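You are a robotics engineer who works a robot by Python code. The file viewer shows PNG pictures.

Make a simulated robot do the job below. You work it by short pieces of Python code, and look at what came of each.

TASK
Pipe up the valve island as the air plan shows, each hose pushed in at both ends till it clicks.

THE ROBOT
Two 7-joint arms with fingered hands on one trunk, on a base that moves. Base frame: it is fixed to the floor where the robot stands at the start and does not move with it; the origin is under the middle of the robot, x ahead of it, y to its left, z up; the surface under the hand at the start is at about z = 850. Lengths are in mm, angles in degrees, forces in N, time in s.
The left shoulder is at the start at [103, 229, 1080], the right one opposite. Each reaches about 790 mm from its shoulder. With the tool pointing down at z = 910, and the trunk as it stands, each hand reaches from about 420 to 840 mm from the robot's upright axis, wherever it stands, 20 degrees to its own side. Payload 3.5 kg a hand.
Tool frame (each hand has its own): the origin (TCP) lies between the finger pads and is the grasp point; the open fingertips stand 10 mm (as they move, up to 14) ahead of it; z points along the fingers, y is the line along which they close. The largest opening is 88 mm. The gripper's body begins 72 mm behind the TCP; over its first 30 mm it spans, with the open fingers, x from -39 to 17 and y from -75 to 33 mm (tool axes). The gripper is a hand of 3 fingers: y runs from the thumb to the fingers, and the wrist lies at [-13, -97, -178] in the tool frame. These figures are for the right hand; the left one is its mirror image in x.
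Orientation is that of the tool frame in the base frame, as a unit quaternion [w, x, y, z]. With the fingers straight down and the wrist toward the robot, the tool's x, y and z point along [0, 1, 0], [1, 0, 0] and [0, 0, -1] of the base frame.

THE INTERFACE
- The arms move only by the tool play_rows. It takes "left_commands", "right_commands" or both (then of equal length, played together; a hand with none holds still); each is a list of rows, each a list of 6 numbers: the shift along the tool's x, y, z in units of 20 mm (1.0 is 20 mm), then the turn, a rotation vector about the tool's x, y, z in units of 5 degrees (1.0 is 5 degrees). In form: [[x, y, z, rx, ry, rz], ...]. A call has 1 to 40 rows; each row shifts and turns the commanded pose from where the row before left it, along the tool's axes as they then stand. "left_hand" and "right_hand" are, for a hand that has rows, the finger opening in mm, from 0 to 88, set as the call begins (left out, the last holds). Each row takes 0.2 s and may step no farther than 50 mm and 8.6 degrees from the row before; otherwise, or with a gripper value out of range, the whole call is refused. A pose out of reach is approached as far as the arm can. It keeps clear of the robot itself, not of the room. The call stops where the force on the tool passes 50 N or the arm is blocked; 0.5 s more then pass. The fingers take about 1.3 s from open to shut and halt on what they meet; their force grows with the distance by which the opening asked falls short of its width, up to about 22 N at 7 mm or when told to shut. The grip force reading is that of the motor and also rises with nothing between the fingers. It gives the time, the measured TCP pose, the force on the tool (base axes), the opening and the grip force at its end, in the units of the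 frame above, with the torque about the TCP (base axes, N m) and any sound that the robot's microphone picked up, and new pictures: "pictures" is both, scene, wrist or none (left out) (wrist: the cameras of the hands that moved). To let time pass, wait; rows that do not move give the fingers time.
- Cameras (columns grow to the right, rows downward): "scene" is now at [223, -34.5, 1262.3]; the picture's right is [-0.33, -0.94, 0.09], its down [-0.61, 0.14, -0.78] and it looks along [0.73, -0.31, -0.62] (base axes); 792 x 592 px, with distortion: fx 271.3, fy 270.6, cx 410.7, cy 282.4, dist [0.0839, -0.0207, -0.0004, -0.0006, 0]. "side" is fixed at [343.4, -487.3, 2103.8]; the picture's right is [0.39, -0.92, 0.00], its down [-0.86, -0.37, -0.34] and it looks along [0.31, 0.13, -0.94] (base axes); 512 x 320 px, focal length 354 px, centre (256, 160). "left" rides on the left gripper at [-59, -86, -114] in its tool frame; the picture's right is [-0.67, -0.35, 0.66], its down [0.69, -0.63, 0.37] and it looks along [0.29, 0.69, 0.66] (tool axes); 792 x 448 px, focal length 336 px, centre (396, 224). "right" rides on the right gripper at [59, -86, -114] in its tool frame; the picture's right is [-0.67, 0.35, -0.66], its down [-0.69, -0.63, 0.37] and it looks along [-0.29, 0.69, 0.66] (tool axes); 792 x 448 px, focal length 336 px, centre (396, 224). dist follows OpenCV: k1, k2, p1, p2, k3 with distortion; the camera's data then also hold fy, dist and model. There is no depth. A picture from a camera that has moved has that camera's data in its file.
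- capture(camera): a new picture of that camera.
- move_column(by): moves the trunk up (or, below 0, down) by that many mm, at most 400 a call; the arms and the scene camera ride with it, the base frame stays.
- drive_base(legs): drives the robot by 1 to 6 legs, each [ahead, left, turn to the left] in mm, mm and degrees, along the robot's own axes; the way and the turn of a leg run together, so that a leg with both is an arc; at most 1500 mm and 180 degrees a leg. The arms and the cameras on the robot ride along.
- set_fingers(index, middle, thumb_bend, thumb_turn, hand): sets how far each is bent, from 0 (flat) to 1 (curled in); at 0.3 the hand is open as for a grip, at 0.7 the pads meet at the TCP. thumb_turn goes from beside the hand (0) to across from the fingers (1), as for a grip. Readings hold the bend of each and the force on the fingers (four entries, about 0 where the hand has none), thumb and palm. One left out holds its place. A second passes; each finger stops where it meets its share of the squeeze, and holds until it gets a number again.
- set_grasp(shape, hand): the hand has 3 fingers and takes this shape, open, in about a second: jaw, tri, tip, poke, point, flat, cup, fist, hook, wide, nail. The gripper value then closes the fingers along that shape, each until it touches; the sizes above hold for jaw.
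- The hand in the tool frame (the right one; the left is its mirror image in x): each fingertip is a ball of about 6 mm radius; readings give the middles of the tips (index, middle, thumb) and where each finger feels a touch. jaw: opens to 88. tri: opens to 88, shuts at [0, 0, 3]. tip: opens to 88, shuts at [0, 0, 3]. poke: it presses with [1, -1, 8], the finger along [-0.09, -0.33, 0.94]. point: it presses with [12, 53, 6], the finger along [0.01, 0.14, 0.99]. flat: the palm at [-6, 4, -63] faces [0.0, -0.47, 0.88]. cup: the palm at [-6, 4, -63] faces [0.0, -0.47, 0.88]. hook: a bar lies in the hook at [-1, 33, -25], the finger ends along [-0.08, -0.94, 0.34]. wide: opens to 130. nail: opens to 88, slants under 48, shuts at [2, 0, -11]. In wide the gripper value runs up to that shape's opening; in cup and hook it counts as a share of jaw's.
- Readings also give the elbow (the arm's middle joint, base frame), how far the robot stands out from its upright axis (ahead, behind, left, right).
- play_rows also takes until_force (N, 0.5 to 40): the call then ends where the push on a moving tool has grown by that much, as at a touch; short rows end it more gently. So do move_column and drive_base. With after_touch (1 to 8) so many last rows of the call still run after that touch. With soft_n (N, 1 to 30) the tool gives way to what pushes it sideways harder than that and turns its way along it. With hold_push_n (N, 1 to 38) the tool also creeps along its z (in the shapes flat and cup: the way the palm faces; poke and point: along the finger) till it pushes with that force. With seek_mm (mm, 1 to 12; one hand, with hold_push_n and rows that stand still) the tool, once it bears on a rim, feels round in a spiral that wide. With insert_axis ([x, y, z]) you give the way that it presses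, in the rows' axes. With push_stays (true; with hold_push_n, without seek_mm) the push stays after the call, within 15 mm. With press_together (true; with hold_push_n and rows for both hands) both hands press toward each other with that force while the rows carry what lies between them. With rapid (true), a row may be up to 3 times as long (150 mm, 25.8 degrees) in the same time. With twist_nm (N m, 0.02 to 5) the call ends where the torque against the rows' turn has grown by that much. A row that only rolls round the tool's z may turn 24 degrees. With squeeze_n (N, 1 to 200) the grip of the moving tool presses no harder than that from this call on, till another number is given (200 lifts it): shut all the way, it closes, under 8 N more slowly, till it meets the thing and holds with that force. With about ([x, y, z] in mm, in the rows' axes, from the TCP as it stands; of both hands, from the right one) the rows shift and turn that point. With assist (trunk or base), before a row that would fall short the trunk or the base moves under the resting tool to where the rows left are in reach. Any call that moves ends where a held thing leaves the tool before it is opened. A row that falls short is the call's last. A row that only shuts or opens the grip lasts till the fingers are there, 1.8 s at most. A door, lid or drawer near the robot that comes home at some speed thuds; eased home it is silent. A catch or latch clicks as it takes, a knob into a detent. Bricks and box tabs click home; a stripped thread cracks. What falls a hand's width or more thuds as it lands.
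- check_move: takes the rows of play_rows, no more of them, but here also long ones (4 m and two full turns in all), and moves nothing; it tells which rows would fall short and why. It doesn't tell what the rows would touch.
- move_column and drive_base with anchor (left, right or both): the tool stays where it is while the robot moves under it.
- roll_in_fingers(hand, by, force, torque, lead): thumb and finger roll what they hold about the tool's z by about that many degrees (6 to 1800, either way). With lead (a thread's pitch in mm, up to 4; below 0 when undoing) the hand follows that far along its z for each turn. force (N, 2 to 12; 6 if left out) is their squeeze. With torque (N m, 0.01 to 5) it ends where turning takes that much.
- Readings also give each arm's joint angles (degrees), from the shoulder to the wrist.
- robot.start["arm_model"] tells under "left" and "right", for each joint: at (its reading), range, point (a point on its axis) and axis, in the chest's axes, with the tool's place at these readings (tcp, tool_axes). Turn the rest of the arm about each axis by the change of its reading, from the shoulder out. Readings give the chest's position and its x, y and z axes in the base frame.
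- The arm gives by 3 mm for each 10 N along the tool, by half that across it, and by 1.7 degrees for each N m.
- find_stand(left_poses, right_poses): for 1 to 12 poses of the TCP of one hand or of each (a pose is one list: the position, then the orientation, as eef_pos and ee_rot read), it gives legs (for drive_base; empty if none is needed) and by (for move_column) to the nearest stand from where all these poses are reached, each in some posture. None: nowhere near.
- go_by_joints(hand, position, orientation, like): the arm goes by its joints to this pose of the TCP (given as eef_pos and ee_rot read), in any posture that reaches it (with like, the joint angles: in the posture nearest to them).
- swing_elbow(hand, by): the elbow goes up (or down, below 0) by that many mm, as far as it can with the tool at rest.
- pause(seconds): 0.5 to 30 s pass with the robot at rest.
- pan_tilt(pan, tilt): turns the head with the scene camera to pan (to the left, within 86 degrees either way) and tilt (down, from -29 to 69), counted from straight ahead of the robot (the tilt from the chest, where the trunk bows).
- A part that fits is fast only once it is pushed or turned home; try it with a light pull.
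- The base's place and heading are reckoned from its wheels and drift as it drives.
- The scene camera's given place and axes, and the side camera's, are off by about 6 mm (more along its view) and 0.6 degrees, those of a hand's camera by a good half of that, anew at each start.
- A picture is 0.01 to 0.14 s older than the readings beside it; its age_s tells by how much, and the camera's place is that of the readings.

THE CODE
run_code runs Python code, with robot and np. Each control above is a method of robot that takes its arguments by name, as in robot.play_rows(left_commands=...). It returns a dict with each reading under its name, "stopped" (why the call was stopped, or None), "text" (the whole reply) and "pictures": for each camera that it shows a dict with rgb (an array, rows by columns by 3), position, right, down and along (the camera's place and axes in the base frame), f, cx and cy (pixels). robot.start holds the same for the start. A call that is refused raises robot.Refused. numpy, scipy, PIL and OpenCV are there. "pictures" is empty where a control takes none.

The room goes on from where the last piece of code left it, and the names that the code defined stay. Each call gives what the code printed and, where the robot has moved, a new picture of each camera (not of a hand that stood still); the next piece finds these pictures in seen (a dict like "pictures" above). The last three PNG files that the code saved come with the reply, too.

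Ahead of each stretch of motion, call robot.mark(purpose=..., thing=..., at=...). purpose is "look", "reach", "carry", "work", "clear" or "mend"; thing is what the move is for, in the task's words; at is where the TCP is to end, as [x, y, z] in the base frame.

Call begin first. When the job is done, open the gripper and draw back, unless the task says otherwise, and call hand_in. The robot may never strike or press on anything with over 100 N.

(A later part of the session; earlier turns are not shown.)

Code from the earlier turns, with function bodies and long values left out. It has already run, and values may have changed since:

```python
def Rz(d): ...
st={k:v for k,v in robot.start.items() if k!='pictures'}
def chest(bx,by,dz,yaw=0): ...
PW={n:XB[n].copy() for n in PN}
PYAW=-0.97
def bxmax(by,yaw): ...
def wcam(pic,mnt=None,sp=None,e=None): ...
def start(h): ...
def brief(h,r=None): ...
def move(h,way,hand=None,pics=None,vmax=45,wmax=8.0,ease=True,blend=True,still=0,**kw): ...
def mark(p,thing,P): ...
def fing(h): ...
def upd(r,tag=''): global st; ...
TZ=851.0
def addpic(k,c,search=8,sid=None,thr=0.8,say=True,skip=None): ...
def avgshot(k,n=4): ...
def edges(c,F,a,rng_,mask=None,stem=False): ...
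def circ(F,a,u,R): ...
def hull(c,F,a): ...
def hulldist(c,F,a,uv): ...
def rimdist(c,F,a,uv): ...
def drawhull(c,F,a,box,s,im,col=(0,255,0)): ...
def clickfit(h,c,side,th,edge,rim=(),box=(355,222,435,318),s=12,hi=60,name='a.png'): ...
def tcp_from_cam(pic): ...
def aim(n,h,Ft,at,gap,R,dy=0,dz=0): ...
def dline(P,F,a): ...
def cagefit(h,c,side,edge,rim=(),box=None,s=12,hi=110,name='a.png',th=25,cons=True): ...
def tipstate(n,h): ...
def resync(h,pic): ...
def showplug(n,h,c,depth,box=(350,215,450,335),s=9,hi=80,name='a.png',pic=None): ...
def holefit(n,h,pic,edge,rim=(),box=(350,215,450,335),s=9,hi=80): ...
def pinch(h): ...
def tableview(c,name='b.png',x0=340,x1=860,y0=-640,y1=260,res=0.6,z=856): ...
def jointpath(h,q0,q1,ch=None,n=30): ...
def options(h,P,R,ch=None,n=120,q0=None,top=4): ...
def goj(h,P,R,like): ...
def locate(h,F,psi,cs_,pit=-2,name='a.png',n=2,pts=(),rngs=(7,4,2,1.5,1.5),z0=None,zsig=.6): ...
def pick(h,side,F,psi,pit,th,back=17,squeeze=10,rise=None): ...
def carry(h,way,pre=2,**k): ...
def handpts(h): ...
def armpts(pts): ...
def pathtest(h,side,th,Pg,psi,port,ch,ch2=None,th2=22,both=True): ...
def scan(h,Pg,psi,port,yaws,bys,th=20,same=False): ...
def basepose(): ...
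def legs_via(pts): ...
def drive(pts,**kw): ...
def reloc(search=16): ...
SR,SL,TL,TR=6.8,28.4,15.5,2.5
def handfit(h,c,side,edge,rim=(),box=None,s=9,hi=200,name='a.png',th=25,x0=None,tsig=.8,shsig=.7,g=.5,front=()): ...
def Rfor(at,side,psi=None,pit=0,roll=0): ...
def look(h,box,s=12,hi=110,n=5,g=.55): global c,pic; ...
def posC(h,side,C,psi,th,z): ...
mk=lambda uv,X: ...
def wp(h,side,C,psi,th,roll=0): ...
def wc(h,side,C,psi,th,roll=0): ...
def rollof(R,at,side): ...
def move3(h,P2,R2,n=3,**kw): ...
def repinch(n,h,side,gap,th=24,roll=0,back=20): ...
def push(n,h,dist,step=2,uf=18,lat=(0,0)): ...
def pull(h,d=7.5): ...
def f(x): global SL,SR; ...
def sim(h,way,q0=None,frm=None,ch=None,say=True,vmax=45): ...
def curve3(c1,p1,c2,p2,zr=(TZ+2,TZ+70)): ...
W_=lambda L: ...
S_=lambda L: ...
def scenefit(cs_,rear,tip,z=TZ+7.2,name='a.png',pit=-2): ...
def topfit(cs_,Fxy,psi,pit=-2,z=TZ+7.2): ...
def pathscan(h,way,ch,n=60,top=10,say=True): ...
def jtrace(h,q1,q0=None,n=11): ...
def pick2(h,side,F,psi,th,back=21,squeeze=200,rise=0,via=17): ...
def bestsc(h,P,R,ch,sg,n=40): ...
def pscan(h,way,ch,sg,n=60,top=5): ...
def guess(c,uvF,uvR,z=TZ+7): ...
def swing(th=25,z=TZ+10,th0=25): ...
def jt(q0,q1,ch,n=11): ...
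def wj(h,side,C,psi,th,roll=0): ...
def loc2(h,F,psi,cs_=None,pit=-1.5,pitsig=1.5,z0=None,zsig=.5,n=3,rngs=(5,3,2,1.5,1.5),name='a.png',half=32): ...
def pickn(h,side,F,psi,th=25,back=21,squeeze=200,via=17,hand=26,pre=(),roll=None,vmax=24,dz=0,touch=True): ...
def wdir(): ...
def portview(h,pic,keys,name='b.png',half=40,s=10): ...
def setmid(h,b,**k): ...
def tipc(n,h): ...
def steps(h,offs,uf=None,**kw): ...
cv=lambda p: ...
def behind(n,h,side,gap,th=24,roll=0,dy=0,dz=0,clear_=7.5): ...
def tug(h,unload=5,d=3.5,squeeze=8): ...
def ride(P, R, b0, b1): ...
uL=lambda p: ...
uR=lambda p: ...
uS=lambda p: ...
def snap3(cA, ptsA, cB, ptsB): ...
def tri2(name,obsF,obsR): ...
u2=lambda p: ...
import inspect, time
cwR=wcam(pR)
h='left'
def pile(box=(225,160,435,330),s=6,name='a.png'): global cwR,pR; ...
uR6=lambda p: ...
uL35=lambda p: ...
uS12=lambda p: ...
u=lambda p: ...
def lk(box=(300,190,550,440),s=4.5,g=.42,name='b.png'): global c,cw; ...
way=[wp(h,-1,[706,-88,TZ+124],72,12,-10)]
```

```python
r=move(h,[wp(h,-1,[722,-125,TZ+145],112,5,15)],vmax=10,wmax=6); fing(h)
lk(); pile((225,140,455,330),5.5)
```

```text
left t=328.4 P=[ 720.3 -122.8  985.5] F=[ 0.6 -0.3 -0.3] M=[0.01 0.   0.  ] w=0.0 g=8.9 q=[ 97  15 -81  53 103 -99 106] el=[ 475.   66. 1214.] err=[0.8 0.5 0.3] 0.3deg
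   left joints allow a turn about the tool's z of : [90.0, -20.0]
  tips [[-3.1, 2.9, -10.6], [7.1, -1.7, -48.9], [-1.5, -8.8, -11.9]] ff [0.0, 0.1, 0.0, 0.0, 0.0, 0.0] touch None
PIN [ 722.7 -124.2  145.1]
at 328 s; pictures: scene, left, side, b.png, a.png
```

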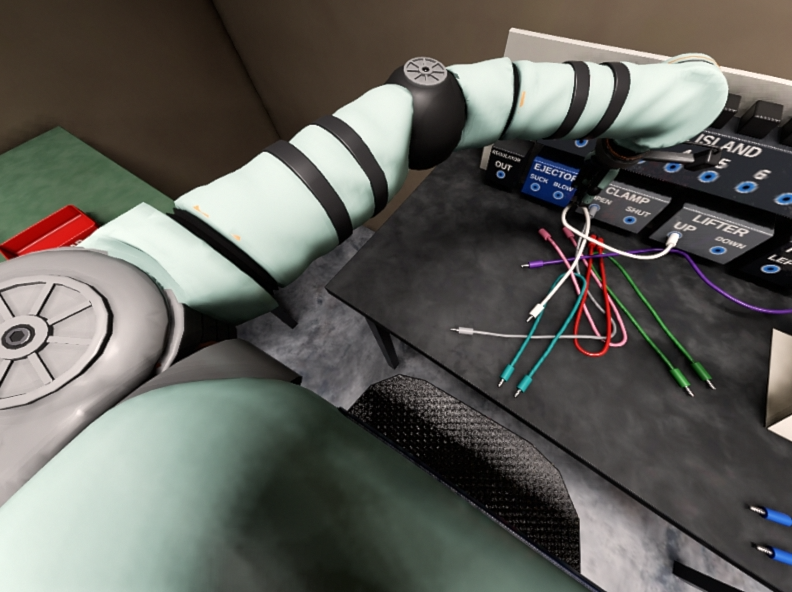

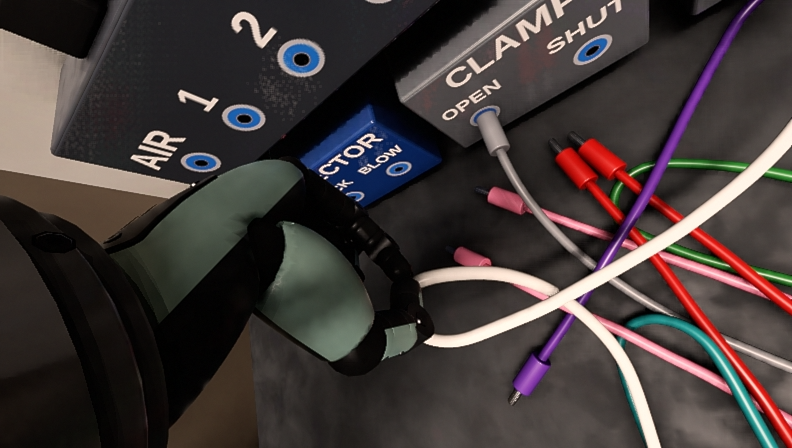

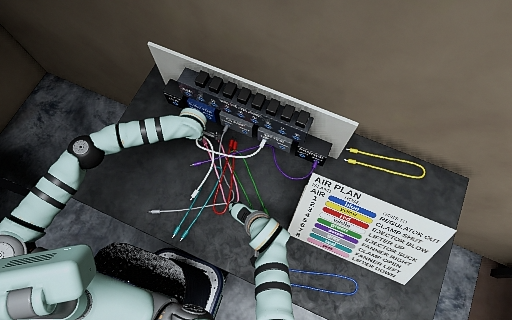

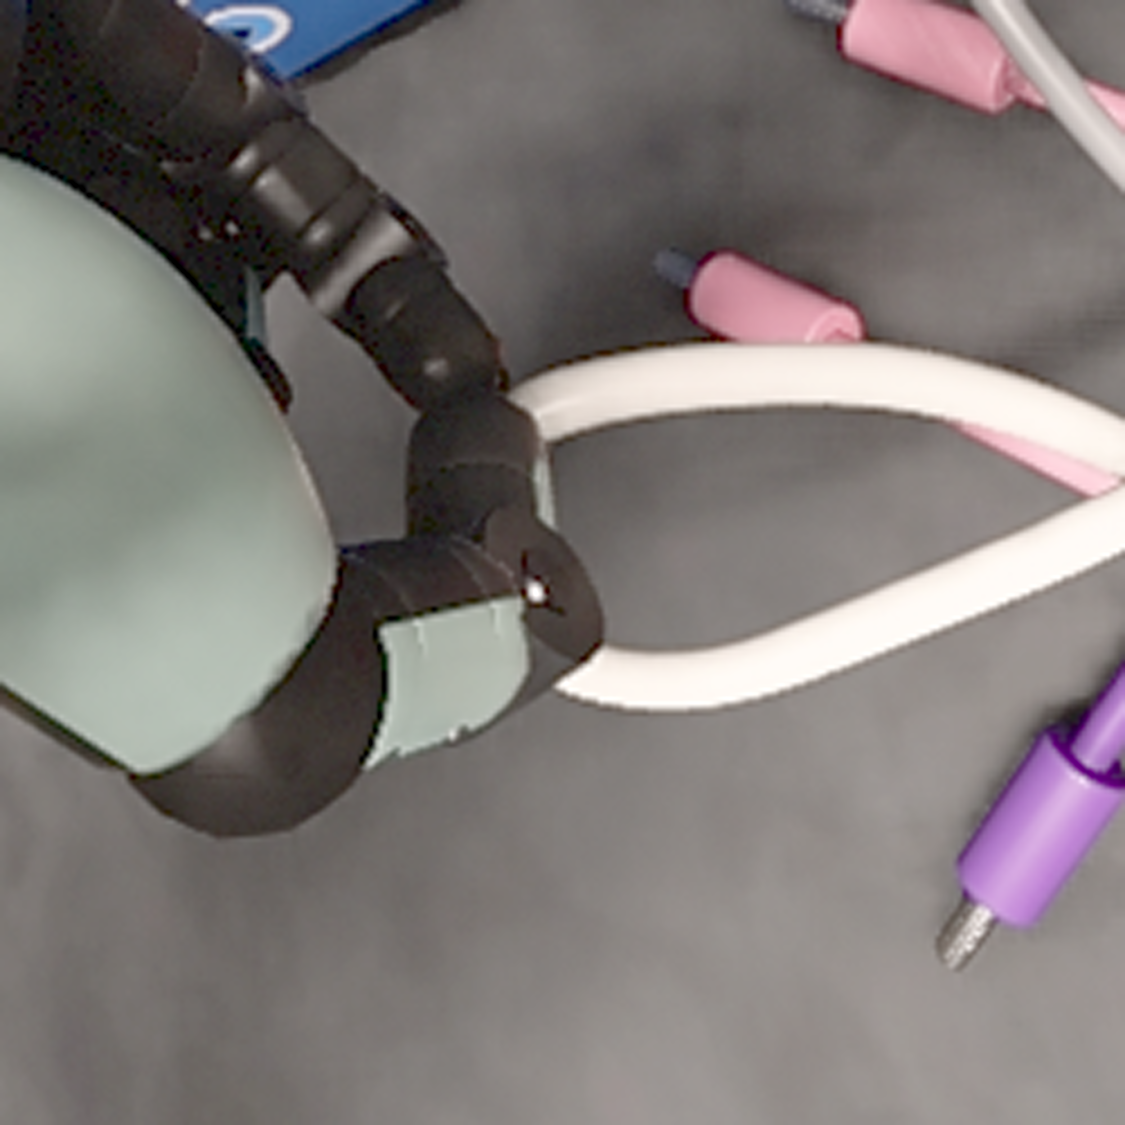

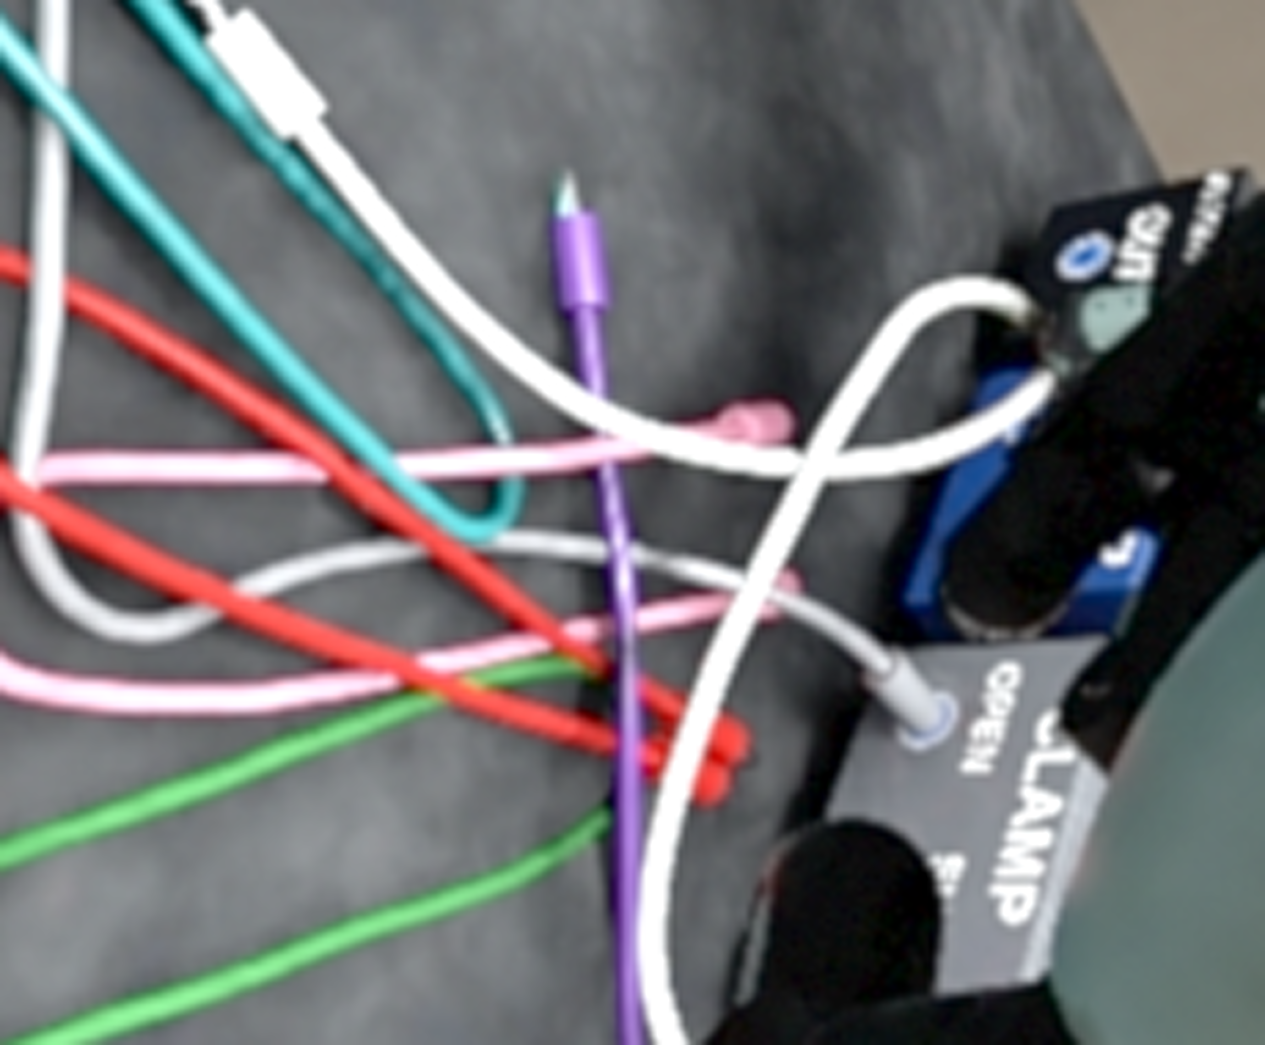

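```python
pS=addpic('scene',avgshot('scene',3),say=False); cwS=wcam(pS)
tableview(cwS,'a.png',340,860,-600,100,0.6)
P,R=start('right'); print(P,R.round(2), st['right_joint angles'])
for side,psi,th in [(1,165,25),(1,-15,0),(1,-15,-10),(-1,165,10)]:
    way=[wp('right',side,[555,-150,TZ+40],psi,th,3*side),wp('right',side,[555,-150,TZ+10],psi,th,3*side),wp('right',side,[550,-170,TZ+220],psi,th,3*side),wp('right',side,[480,-350,TZ+200],psi+25,th,3*side),wp('right',side,[420,-370,TZ+12],psi+30,th,3*side)]
    print(side,psi,th); sim('right',way)
```

```text
[ 515.65 -388.31 1139.8 ] [[-0.92  0.18  0.34]
 [ 0.17  0.98 -0.06]
 [-0.35  0.   -0.94]] [17.6, 143.5, -15.1, 131.5, -11.7, 34.7, 78.4]
1 165 25
0 q [-63 144  60 125 -84  67 -34] minscore -335 lim 3 arm 162 hand 130 body 205
1 q [-63 144  57 125 -81  62 -29] minscore -349 lim 3 arm 221 hand 123 body 207
2 q [ -3 144  10 107 -34  78 -53] minscore -416 lim 3 arm 229 hand 140 body 201
3 q [ -59  138  109  126 -140  161 -103] minscore -599 lim 3 arm 258 hand 208 body 82
4 q [ -63  144   41  137 -119   80  -53] minscore -204 lim 3 arm 230 hand 83 body 168
1 -15 0
0 q [-63 144  49 125 -77  -4 169] minscore -406 lim 3 arm 205 hand 147 body 175
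1 q [-63 144  46 128 -14  -4 105] minscore -272 lim 3 arm 209 hand 134 body 165
2 q [-63 144  71 120 123 -26  -6] minscore -241 lim 3 arm 219 hand 150 body 159
3 q [-63 124  61 120 161 -57 -60] minscore -113 lim 3 arm 210 hand 173 body 187
4 q [ -63  143   26  128  161  -16 -103] minscore -139 lim 3 arm 191 hand 57 body 130
1 -15 -10
0 q [-63 144  49 126 -15   4 110] minscore -257 lim 3 arm 203 hand 147 body 169
1 q [-63 144  46 126  21   3  73] minscore -277 lim 3 arm 202 hand 136 body 169
2 q [-63 144  70 117 -49  29 145] minscore -246 lim 3 arm 206 hand 150 body 169
3 q [-52 134  44 113 -36  65  80] minscore -123 lim 3 arm 190 hand 146 body 196
4 q [-63 144  23 122  -8  31  47] minscore -143 lim 3 arm 156 hand 61 body 141
-1 165 10
0 q [-63 144  49 126 -15   4 110] minscore -257 lim 3 arm 203 hand 147 body 169
1 q [-63 144  46 126  21   3  73] minscore -277 lim 3 arm 202 hand 136 body 169
2 q [-63 144  70 117 -49  29 145] minscore -246 lim 3 arm 206 hand 150 body 169
3 q [-52 134  44 113 -36  65  80] minscore -123 lim 3 arm 190 hand 146 body 196
4 q [-63 144  23 122  -8  31  47] minscore -143 lim 3 arm 156 hand 61 body 141
at 328 s; pictures: a.png
```

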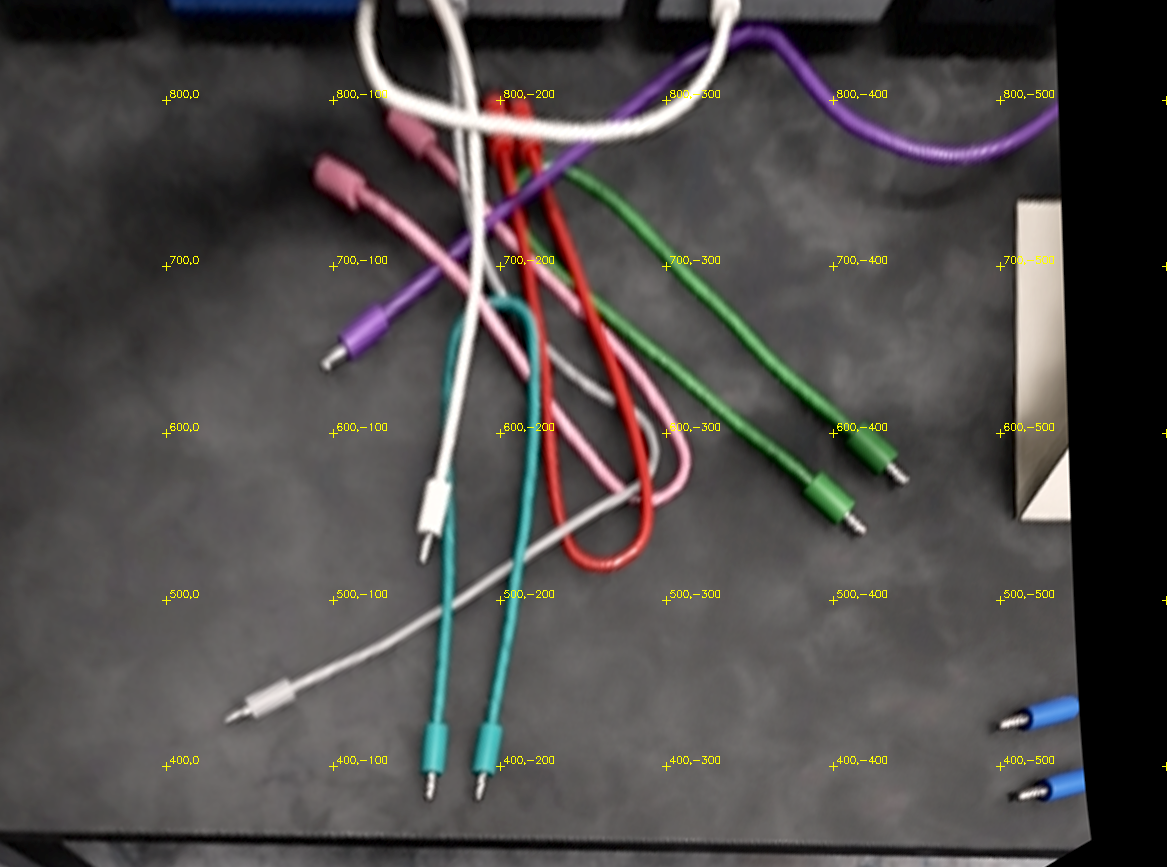

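```python
way=[wp(h,-1,[700,-125,TZ+110],112,5,12),wp(h,-1,[668,-140,TZ+48],112,8,8)]; sim(h,way)
mark('mend','white hose, set down on top of the others',way[-1][0])
r=move(h,way,vmax=20,wmax=6); fing(h)
pS=addpic('scene',avgshot('scene',2),say=False); cwS=wcam(pS)
tableview(cwS,'b.png',340,860,-600,100,0.6); pile((185,110,455,330),5)
```

```text
0 q [ 97  17 -90  62 100 -92 113] minscore 40 lim 40 arm 186 hand 84 body 207
1 q [ 90  12 -92  66  91 -95 123] minscore 35 lim 35 arm 193 hand 62 body 202
left t=330.2 P=[ 665.7 -137.8  888.5] F=[ 0.5  0.1 -0.2] M=[-0.02  0.02  0.01] w=0.0 g=8.4 q=[ 91  12 -92  67  91 -95 124] el=[ 475.   64. 1175.] err=[-0.9 -0.5  0.2] 0.2deg
   left joints allow a turn about the tool's z of : [120.0, -40.0]
  tips [[-3.1, 2.9, -10.6], [7.1, -1.7, -48.9], [-1.5, -8.8, -11.9]] ff [0.1, 0.1, 0.1, 0.0, 0.0, 0.0] touch None
at 330 s; pictures: scene, left, side, b.png, a.png
```

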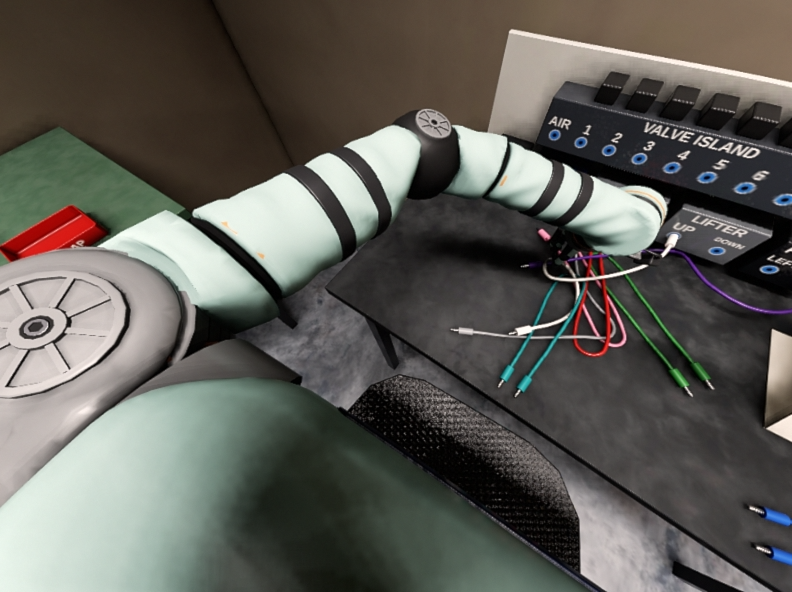

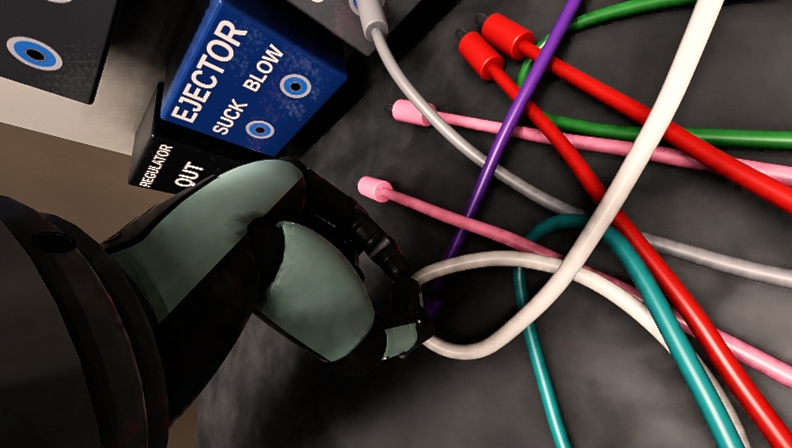

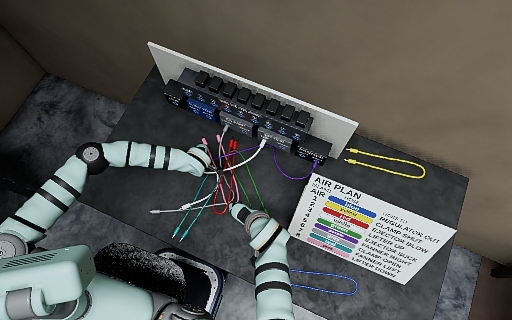

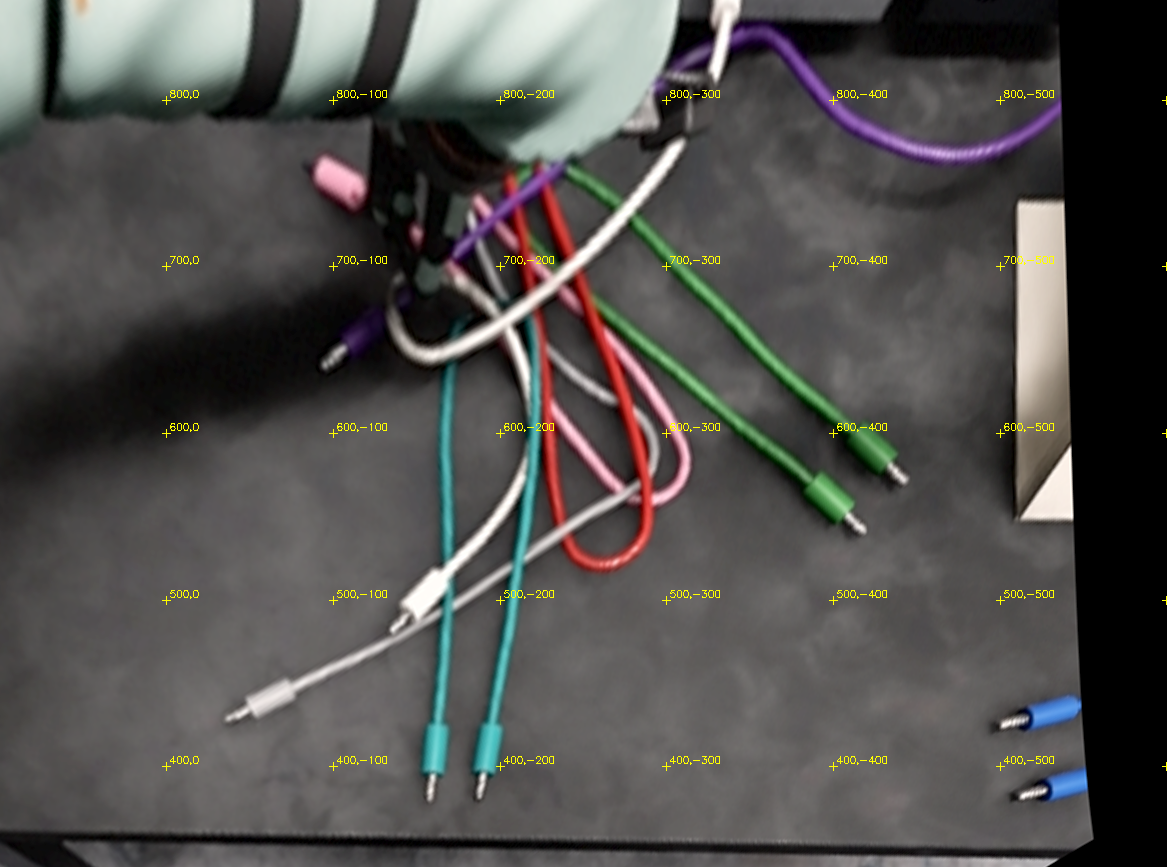

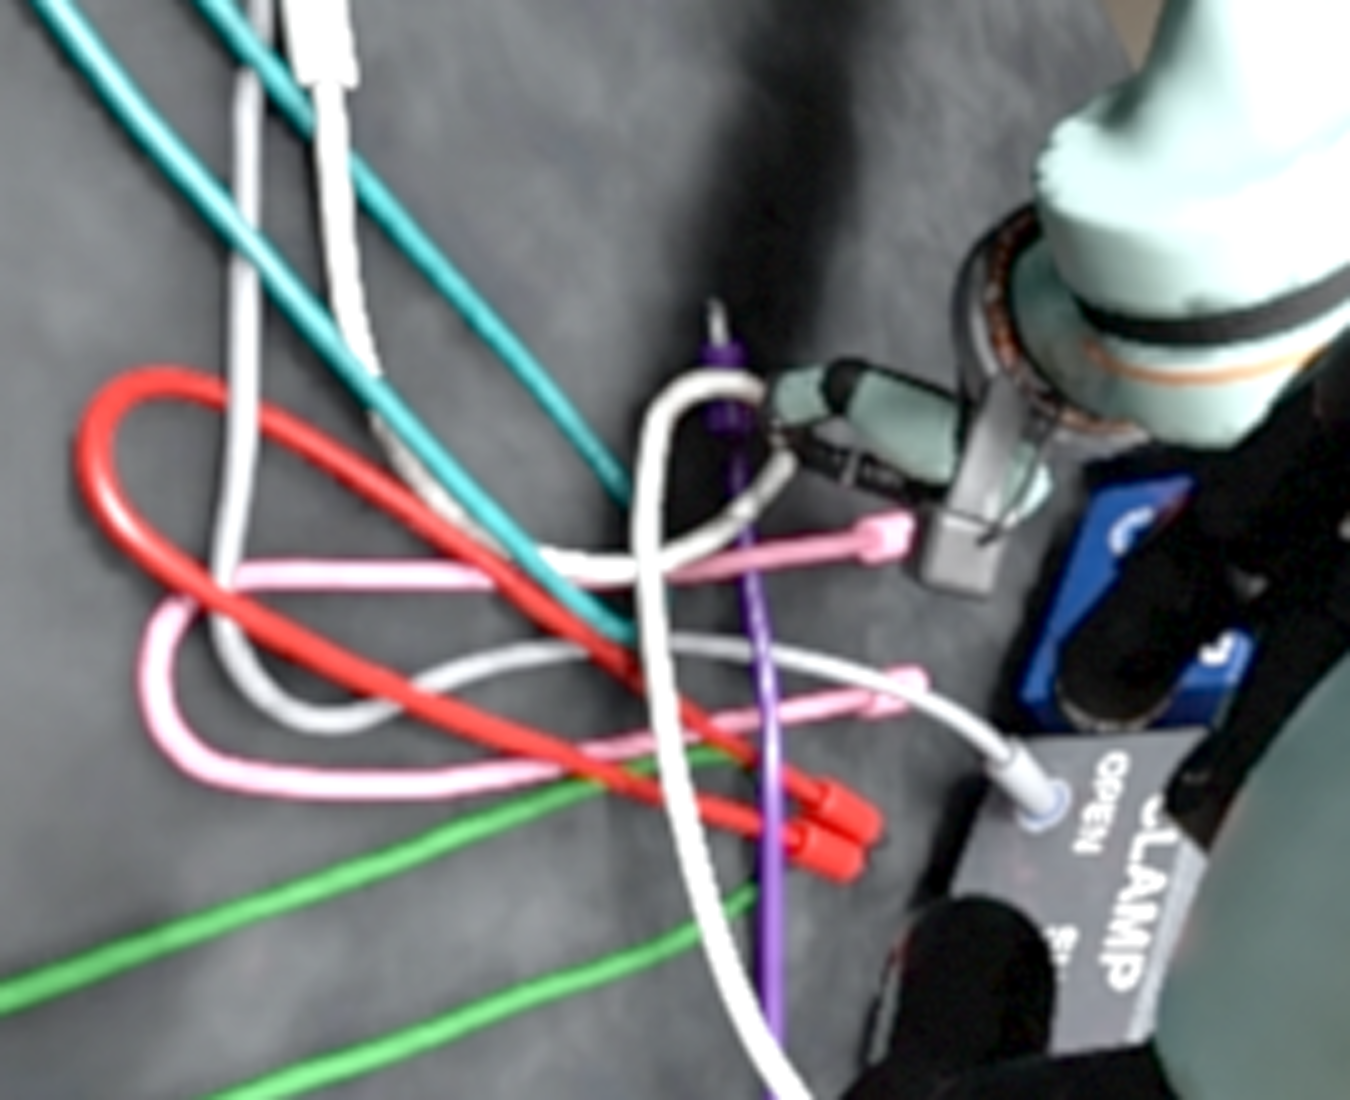

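```python
print(basepose(), st['left_joint angles'])
L='left'
def wl(C,psi,th=25,ro=-3): return wp(L,-1,np.array(C,float)+[0,0,TZ],psi,th,ro)
def insw(h,side,n,gap,th=25,ro=0,back=21): return wp(h,side,PW[n]+Rz(PYAW)@[-gap-back-TL,0,0],PYAW,th,ro)
jobs={'white':[wl([505,-158,40],137,15),wl([505,-158,10],137,15),wl([510,-190,220],130,15),wl([470,-380,150],115,15),wl([420,-310,12],120,15)],
'pink':[wl([748,-102,40],62,15),wl([748,-102,10],62,15),wl([690,-170,25],55,15),wl([645,-212,15],50,15)],
'purple':[wl([663,-123,40],130),wl([663,-123,10],130),wl([650,-150,120],110,25,5),wl([680,-250,170],45,25,30),insw(L,-1,'5',20,25,50),insw(L,-1,'5',-15,25,50)]}
t0=time.time()
for by,yaw in [(-250,0),(-330,0),(-400,0),(-250,-15),(-330,-15),(-180,-20),(-330,12)]:
    bx=bxmax(by,yaw); ch=chest(bx,by,130,yaw); print(by,yaw,round(bx),[(k,)+(lambda o:(round(o[0]),o[2]))(pscan(L,w,ch,-1,n=40,top=3)) for k,w in jobs.items()],round(time.time()-t0))
```

```text
(np.float64(134.8084686025404), np.float64(-140.44657435737085), np.float64(3.945326969458703)) [90.8, 12.5, -92.2, 66.7, 91.2, -94.7, 123.5]
-250 0 158 [('white', 3, [7, 10, 8, 13]), ('pink', 40, [57, 45, 40]), ('purple', -132, [24, 32, 47, 8, -131])] 0
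-330 0 157 [('white', 12, [16, 12, 11, 17]), ('pink', 35, [56, 41, 34]), ('purple', 14, [23, 34, 40, 35, 14])] 1
-400 0 155 [('white', 4, [8, 4, 6, 17]), ('pink', 34, [60, 42, 33]), ('purple', 30, [32, 35, 36, 47, 31])] 1
-250 -15 143 [('white', 3, [7, 8, 13, 18]), ('pink', 29, [46, 34, 29]), ('purple', 17, [17, 23, 36, 41, 24])] 2
-330 -15 141 [('white', -101, [12, -101, 6, 22]), ('pink', 25, [46, 31, 25]), ('purple', 19, [18, 27, 28, 47, 43])] 2
-180 -20 140 [('white', 3, [10, 11, 11, 15]), ('pink', 33, [44, 35, 32]), ('purple', 6, [15, 7, 5, 10, 5])] 3
-330 12 143 [('white', 3, [5, 5, 3, 8]), ('pink', 47, [46, 57, 49]), ('purple', -157, [40, 47, 41, -142, -157])] 3
at 330 s; pictures: none, as the robot has not moved
```

```python
for by in (-330,-360):
  bx=bxmax(by,0); ch=chest(bx,by,130,0)
  for th,ro in [(15,-3),(0,0),(10,8),(25,-3)]:
    w=[wl([505,-158,40],137,th,ro),wl([505,-158,10],137,th,ro),wl([520,-190,220],125,th,ro+10),wl([490,-390,150],105,th,ro+10),wl([425,-315,12],115,th,ro+5)]
    o=pscan(L,w,ch,-1,n=40,top=3); print(by,th,ro,round(o[0]),o[1].round(),o[2])
ch=chest(156,-360,130,0)
w=jobs['white']; o=pscan(L,w,ch,-1,n=40,top=3); sim(L,w[1:],q0=o[1],frm=w[0],ch=ch)
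w=jobs['purple']; o=pscan(L,w,ch,-1,n=40,top=3); sim(L,w[1:],q0=o[1],frm=w[0],ch=ch)
```

```text
-330 15 -3 -101 [  76.   41.  -93.  124.  125. -157. -148.] [15, 4, -101, 6]
-330 0 0 3 [  61.   48.  -80.  133.  106. -158. -150.] [13, 5, 3, 7]
-330 10 8 -111 [  58.   46.  -71.  128.  119. -161. -159.] [6, 3, -111, 3]
-330 25 -3 3 [ 127.    7. -144.  116.  119.  -66.  165.] [3, 8, 24, 7]
-360 15 -3 3 [  73.   47.  -92.  127.  119. -155. -153.] [13, 3, 3, 7]
-360 0 0 -143 [ 119.   28. -143.  134.   77.  -75. -156.] [8, -142, 7, 15]
-360 10 8 -148 [   8.  -11.  -13.  128.   23. -158.  100.] [5, -148, 5, -102]
-360 25 -3 -103 [ 123.   14. -144.  119.  112.  -71.  169.] [-102, 5, 20, 6]
0 q [  70   45  -94  124  110 -149 -159] minscore 13 lim 13 arm 148 hand 23 body 156
1 q [ 105   53  -85  135  149 -153 -160] minscore 9 lim 9 arm 190 hand 65 body 113
2 q [ 106   12  -88  114  140 -148 -158] minscore 11 lim 11 arm 249 hand 163 body 76
3 q [  90    9 -108  120  119 -138 -147] minscore 18 lim 18 arm 156 hand 25 body 45
0 q [  87   39 -108   89   94 -109  145] minscore 27 lim 27 arm 159 hand 22 body 260
1 q [ 101   51 -106  107   98 -104  124] minscore 33 lim 33 arm 193 hand 60 body 259
2 q [ 98  43 -87  92 105 -94  41] minscore 38 lim 38 arm 206 hand 110 body 252
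3 q [100  27 -89  61 109 -91 -24] minscore 41 lim 41 arm 150 hand 53 body 221
4 q [101  19 -92  43 113 -88 -36] minscore 23 lim 23 arm 127 hand 18 body 201
at 330 s; pictures: none, as the robot has not moved
```

```python
for j in robot.start['arm_model']['left'].get('joints',[]) if isinstance(robot.start['arm_model']['left'],dict) else []: print(j.get('range'))
for by,yaw,bx in ((-140.4,3.9,134.8),(-330,0,157),(-370,0,156)):
  ch=chest(bx,by,130,yaw)
  for th,ro,pe in [(0,-3,-60),(15,-3,-60),(0,-3,-20),(0,-3,20)]:
    w=[wl([505,-158,40],-43,th,ro),wl([505,-158,10],-43,th,ro),wl([520,-190,220],-43,th,ro),wl([490,-390,150],(pe-43)/2,th,ro),wl([425,-315,12] if pe<0 else [420,-420,12],pe,th,ro)]
    for sg in (-1,1):
        o=pscan(L,w,ch,sg,n=40,top=3); print(by,th,pe,sg,round(o[0]),o[1].round() if o[1] is not None else None,o[2])
```

```text
-140.4 0 -60 -1 -102 [  52.   13.  -44.   84.  120. -115.  -34.] [38, 22, -101, 9]
-140.4 0 -60 1 -102 [ 80.  27. -86.  84. -78.  70.  81.] [48, 50, -101, 10]
-140.4 15 -60 -1 16 [ 49.  22. -48.  95. 111. -94. -49.] [47, 36, 15, 21]
-140.4 15 -60 1 19 [  96.   32. -109.   96.  -42.   35.   68.] [42, 45, 18, 22]
-140.4 0 -20 -1 14 [ 76.  27. -80.  84. 136. -75. -56.] [34, 22, 14, 22]
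-140.4 0 -20 1 17 [ 71.  26. -73.  84. -94.  82.  82.] [47, 50, 16, 22]
-140.4 0 20 -1 11 [ 61.  21. -59.  84. 125. -96. -43.] [41, 22, 21, 10]
-140.4 0 20 1 -99 [  99.   24. -112.   84.  -39.   53.   67.] [39, 48, 23, -99]
-330 0 -60 -1 5 [ 48.  58. -55. 106. 136. -95. -56.] [32, 4, 11, 32]
-330 0 -60 1 35 [  36.   47.  -35.  105. -123.  117.   59.] [42, 34, 35, 37]
-330 15 -60 -1 15 [  21.   33.  -13.  111.  131. -132.  -44.] [35, 14, 22, 30]
-330 15 -60 1 27 [  36.   60.  -43.  112. -102.   87.   61.] [35, 27, 27, 30]
-330 0 -20 -1 5 [  44.   55.  -48.  105.  136. -102.  -52.] [32, 4, 14, 24]
-330 0 -20 1 23 [  49.   58.  -57.  106. -100.   94.   67.] [41, 34, 34, 23]
-330 0 20 -1 5 [  31.   38.  -25.  105.  139. -134.  -31.] [31, 4, 18, 18]
-330 0 20 1 22 [  86.   63. -107.  106.  -61.   61.   61.] [41, 33, 28, 22]
-370 0 -60 -1 -111 [  93.   65. -119.  105.  161.  -60.  -98.] [9, -111, 7, 29]
-370 0 -60 1 34 [  38.   57.  -40.  104. -112.  110.   56.] [42, 34, 34, 33]
-370 15 -60 -1 10 [  19.   41.  -12.  110.  135. -128.  -51.] [35, 9, 17, 27]
-370 15 -60 1 27 [  22.   50.  -21.  110. -121.  112.   47.] [37, 28, 26, 27]
-370 0 -20 -1 -112 [  42.   60.  -47.  105.  139. -103.  -58.] [29, -111, 10, 21]
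-370 0 -20 1 21 [  42.   60.  -47.  105. -105.  103.   58.] [42, 34, 32, 20]
-370 0 20 -1 -111 [  31.   48.  -28.  104.  140. -125.  -42.] [29, -111, 13, 12]
-370 0 20 1 17 [ 74.  69. -93. 105. -72.  73.  58.] [41, 33, 25, 17]
at 330 s; pictures: none, as the robot has not moved
```

```python
r=move(h,[wl([668,-142,32],112,8,6)],vmax=12)
r=upd(robot.play_rows(left_commands=[[0]*6]*3,left_hand=22))
way=[wl([668,-141,60],110,8,4),wl([600,-60,130],50,15,0)]
sim(h,way)
mark('clear','white hose',way[-1][0])
r=move(h,way,vmax=36,hand=26)
pile((185,110,455,330),5)
```

```text
left t=331.0 P=[ 667.  -139.9  872.5] F=[ 0.3 -0.6  0.9] M=[ 0.01 -0.02 -0.02] w=0.0 g=9.1 q=[ 90  10 -94  65  88 -94 125] el=[ 474.   57. 1164.] err=[ 0.1 -0.7  0.3] 0.5deg
   left joints allow a turn about the tool's z of : [120.0, -40.0]
0 q [ 89  13 -89  69  86 -99 125] minscore 36 lim 36 arm 211 hand 76 body 204
1 q [  52   32  -43  115   66 -105   53] minscore 29 lim 29 arm 138 hand 87 body 216
left t=334.9 P=[602.  -58.  971.1] F=[-0.5  0.3  0.7] M=[ 0.02 -0.03  0.01] w=26.0 g=0.0 q=[ 91  50 -90 118  65 -69  74] el=[ 443.  246. 1232.] err=[-1.7 -0.5  0.3] 0.3deg
   left joints allow a turn about the tool's z of : [280.0, -70.0]
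at 335 s; pictures: scene, left, side, a.png
```

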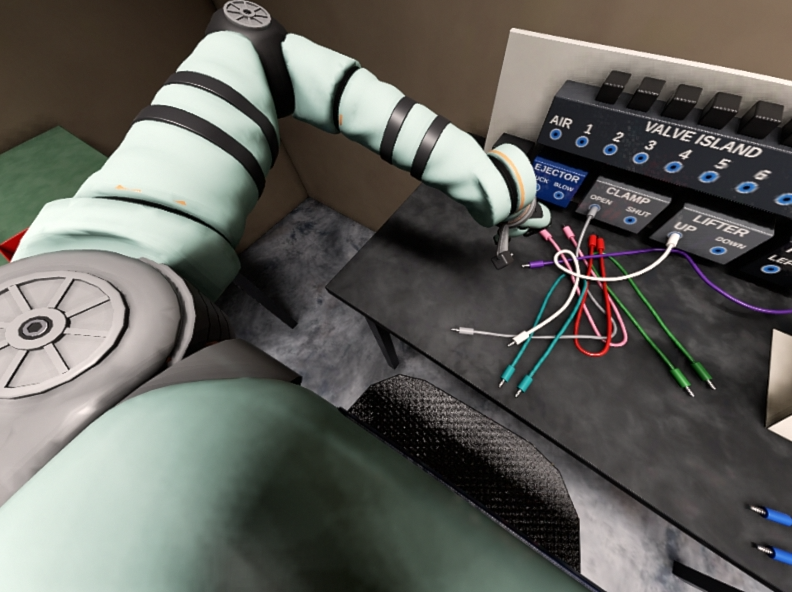

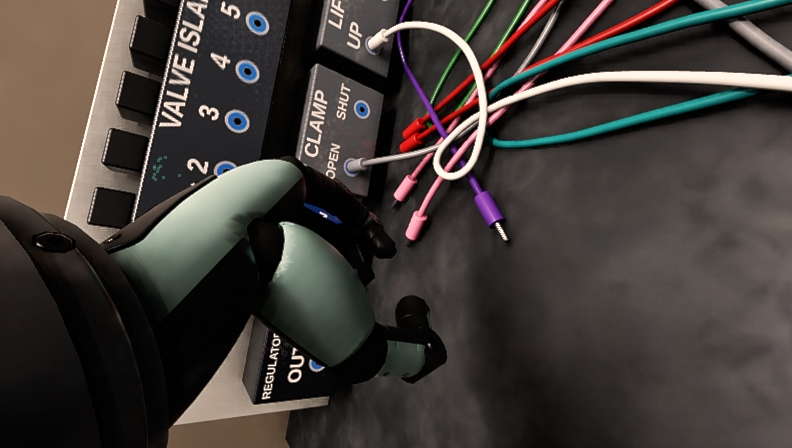

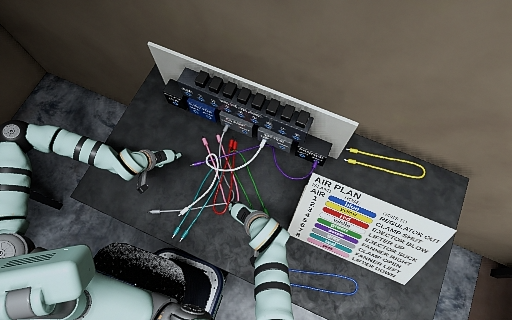

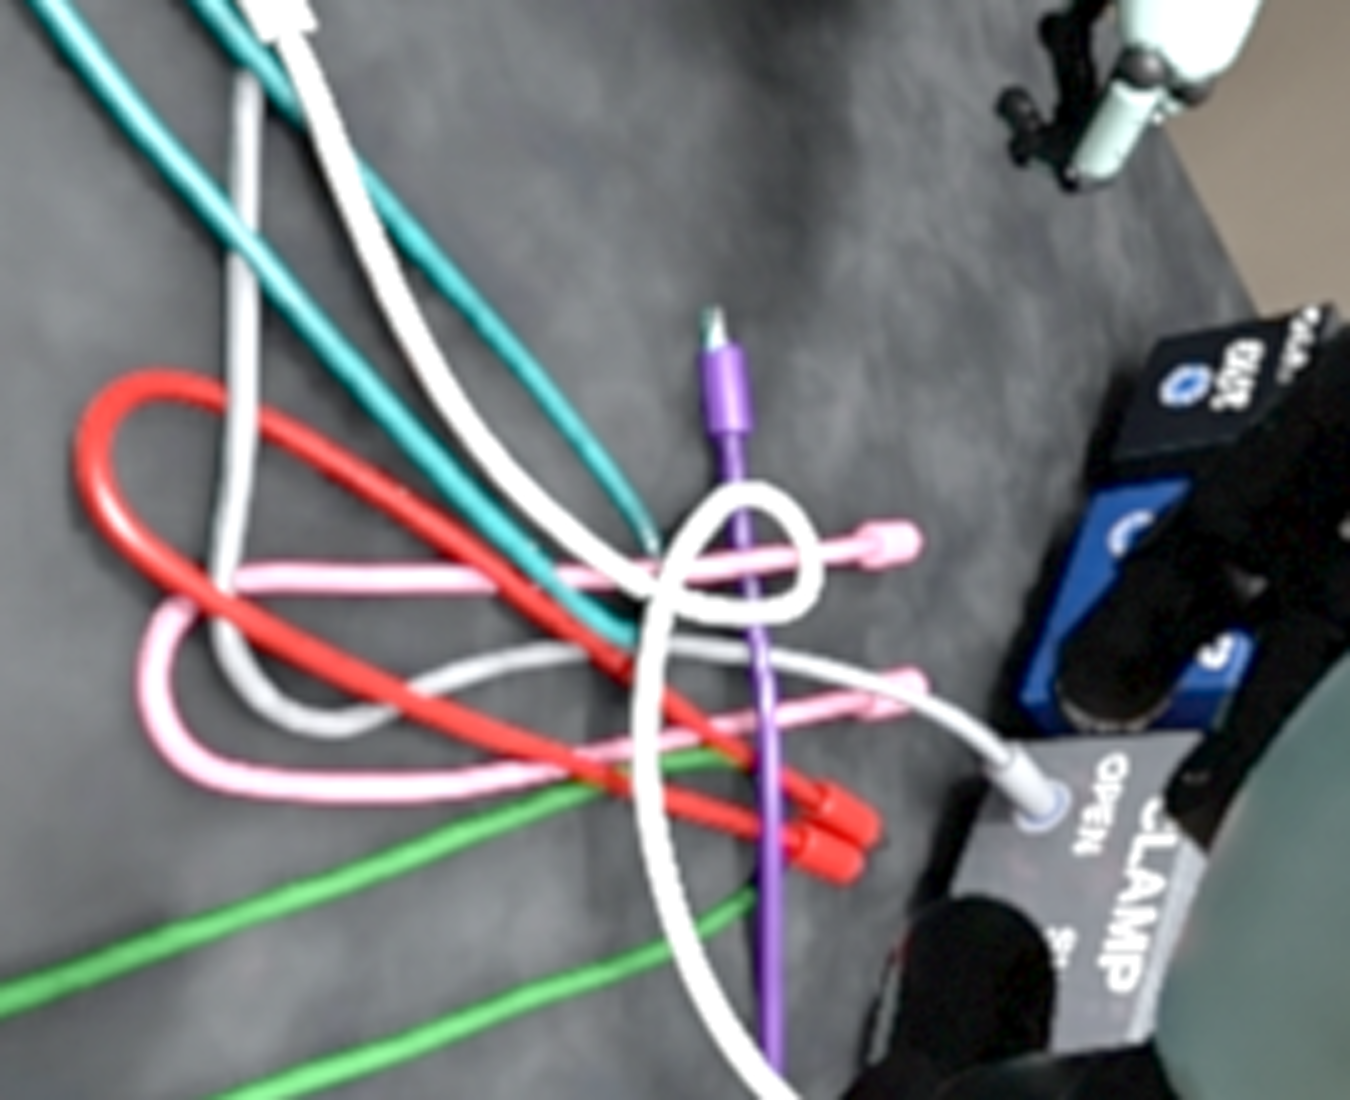

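```python
cwS0=wcam(addpic('scene',avgshot('scene',3),say=False)); cwR0=cwR
mark('reach','white hose',[490,-160,900])
r=drive([(154,-345,0)])
cwS=reloc(); brief('left'); brief('right')
tableview(cwS,'b.png',340,860,-600,100,0.6); tableview(cwS0,'c.png',340,860,-600,100,0.6)
```

```text
legs [[12.4, -205.5, -3.9]]
scene 10 ports; offset [ 0.   1.2 -0.4] spread [0.  0.3 0.2] ncc 0.94 
rms 0.19 panel [ 827.05   -1.04 1027.82  902.8 ] +- [0. 0. 0. 0.] pitch -49.97 stand [-0.38  0.58 -0.56] +- [1.1  2.05 0.17]
base [ 154.4 -346.9    0. ]
left t=337.1 P=[ 626.5 -295.7  971. ] F=[ 0.1 -0.4  0.2] M=[-0.01  0.   -0.02] w=26.0 g=0.1 q=[ 91  50 -90 118  65 -68  74] el=[ 483.   22. 1237.]
right t=337.1 P=[ 518.1 -619.7 1138.6] F=[ 0.  -0.4  1.8] M=[ 0.01  0.01 -0.03] w=23.9 g=0.1 q=[ 18 143 -15 131 -12  35  78] el=[ 195. -773. 1433.]
at 337 s; pictures: scene, right, left, side, b.png, c.png
```

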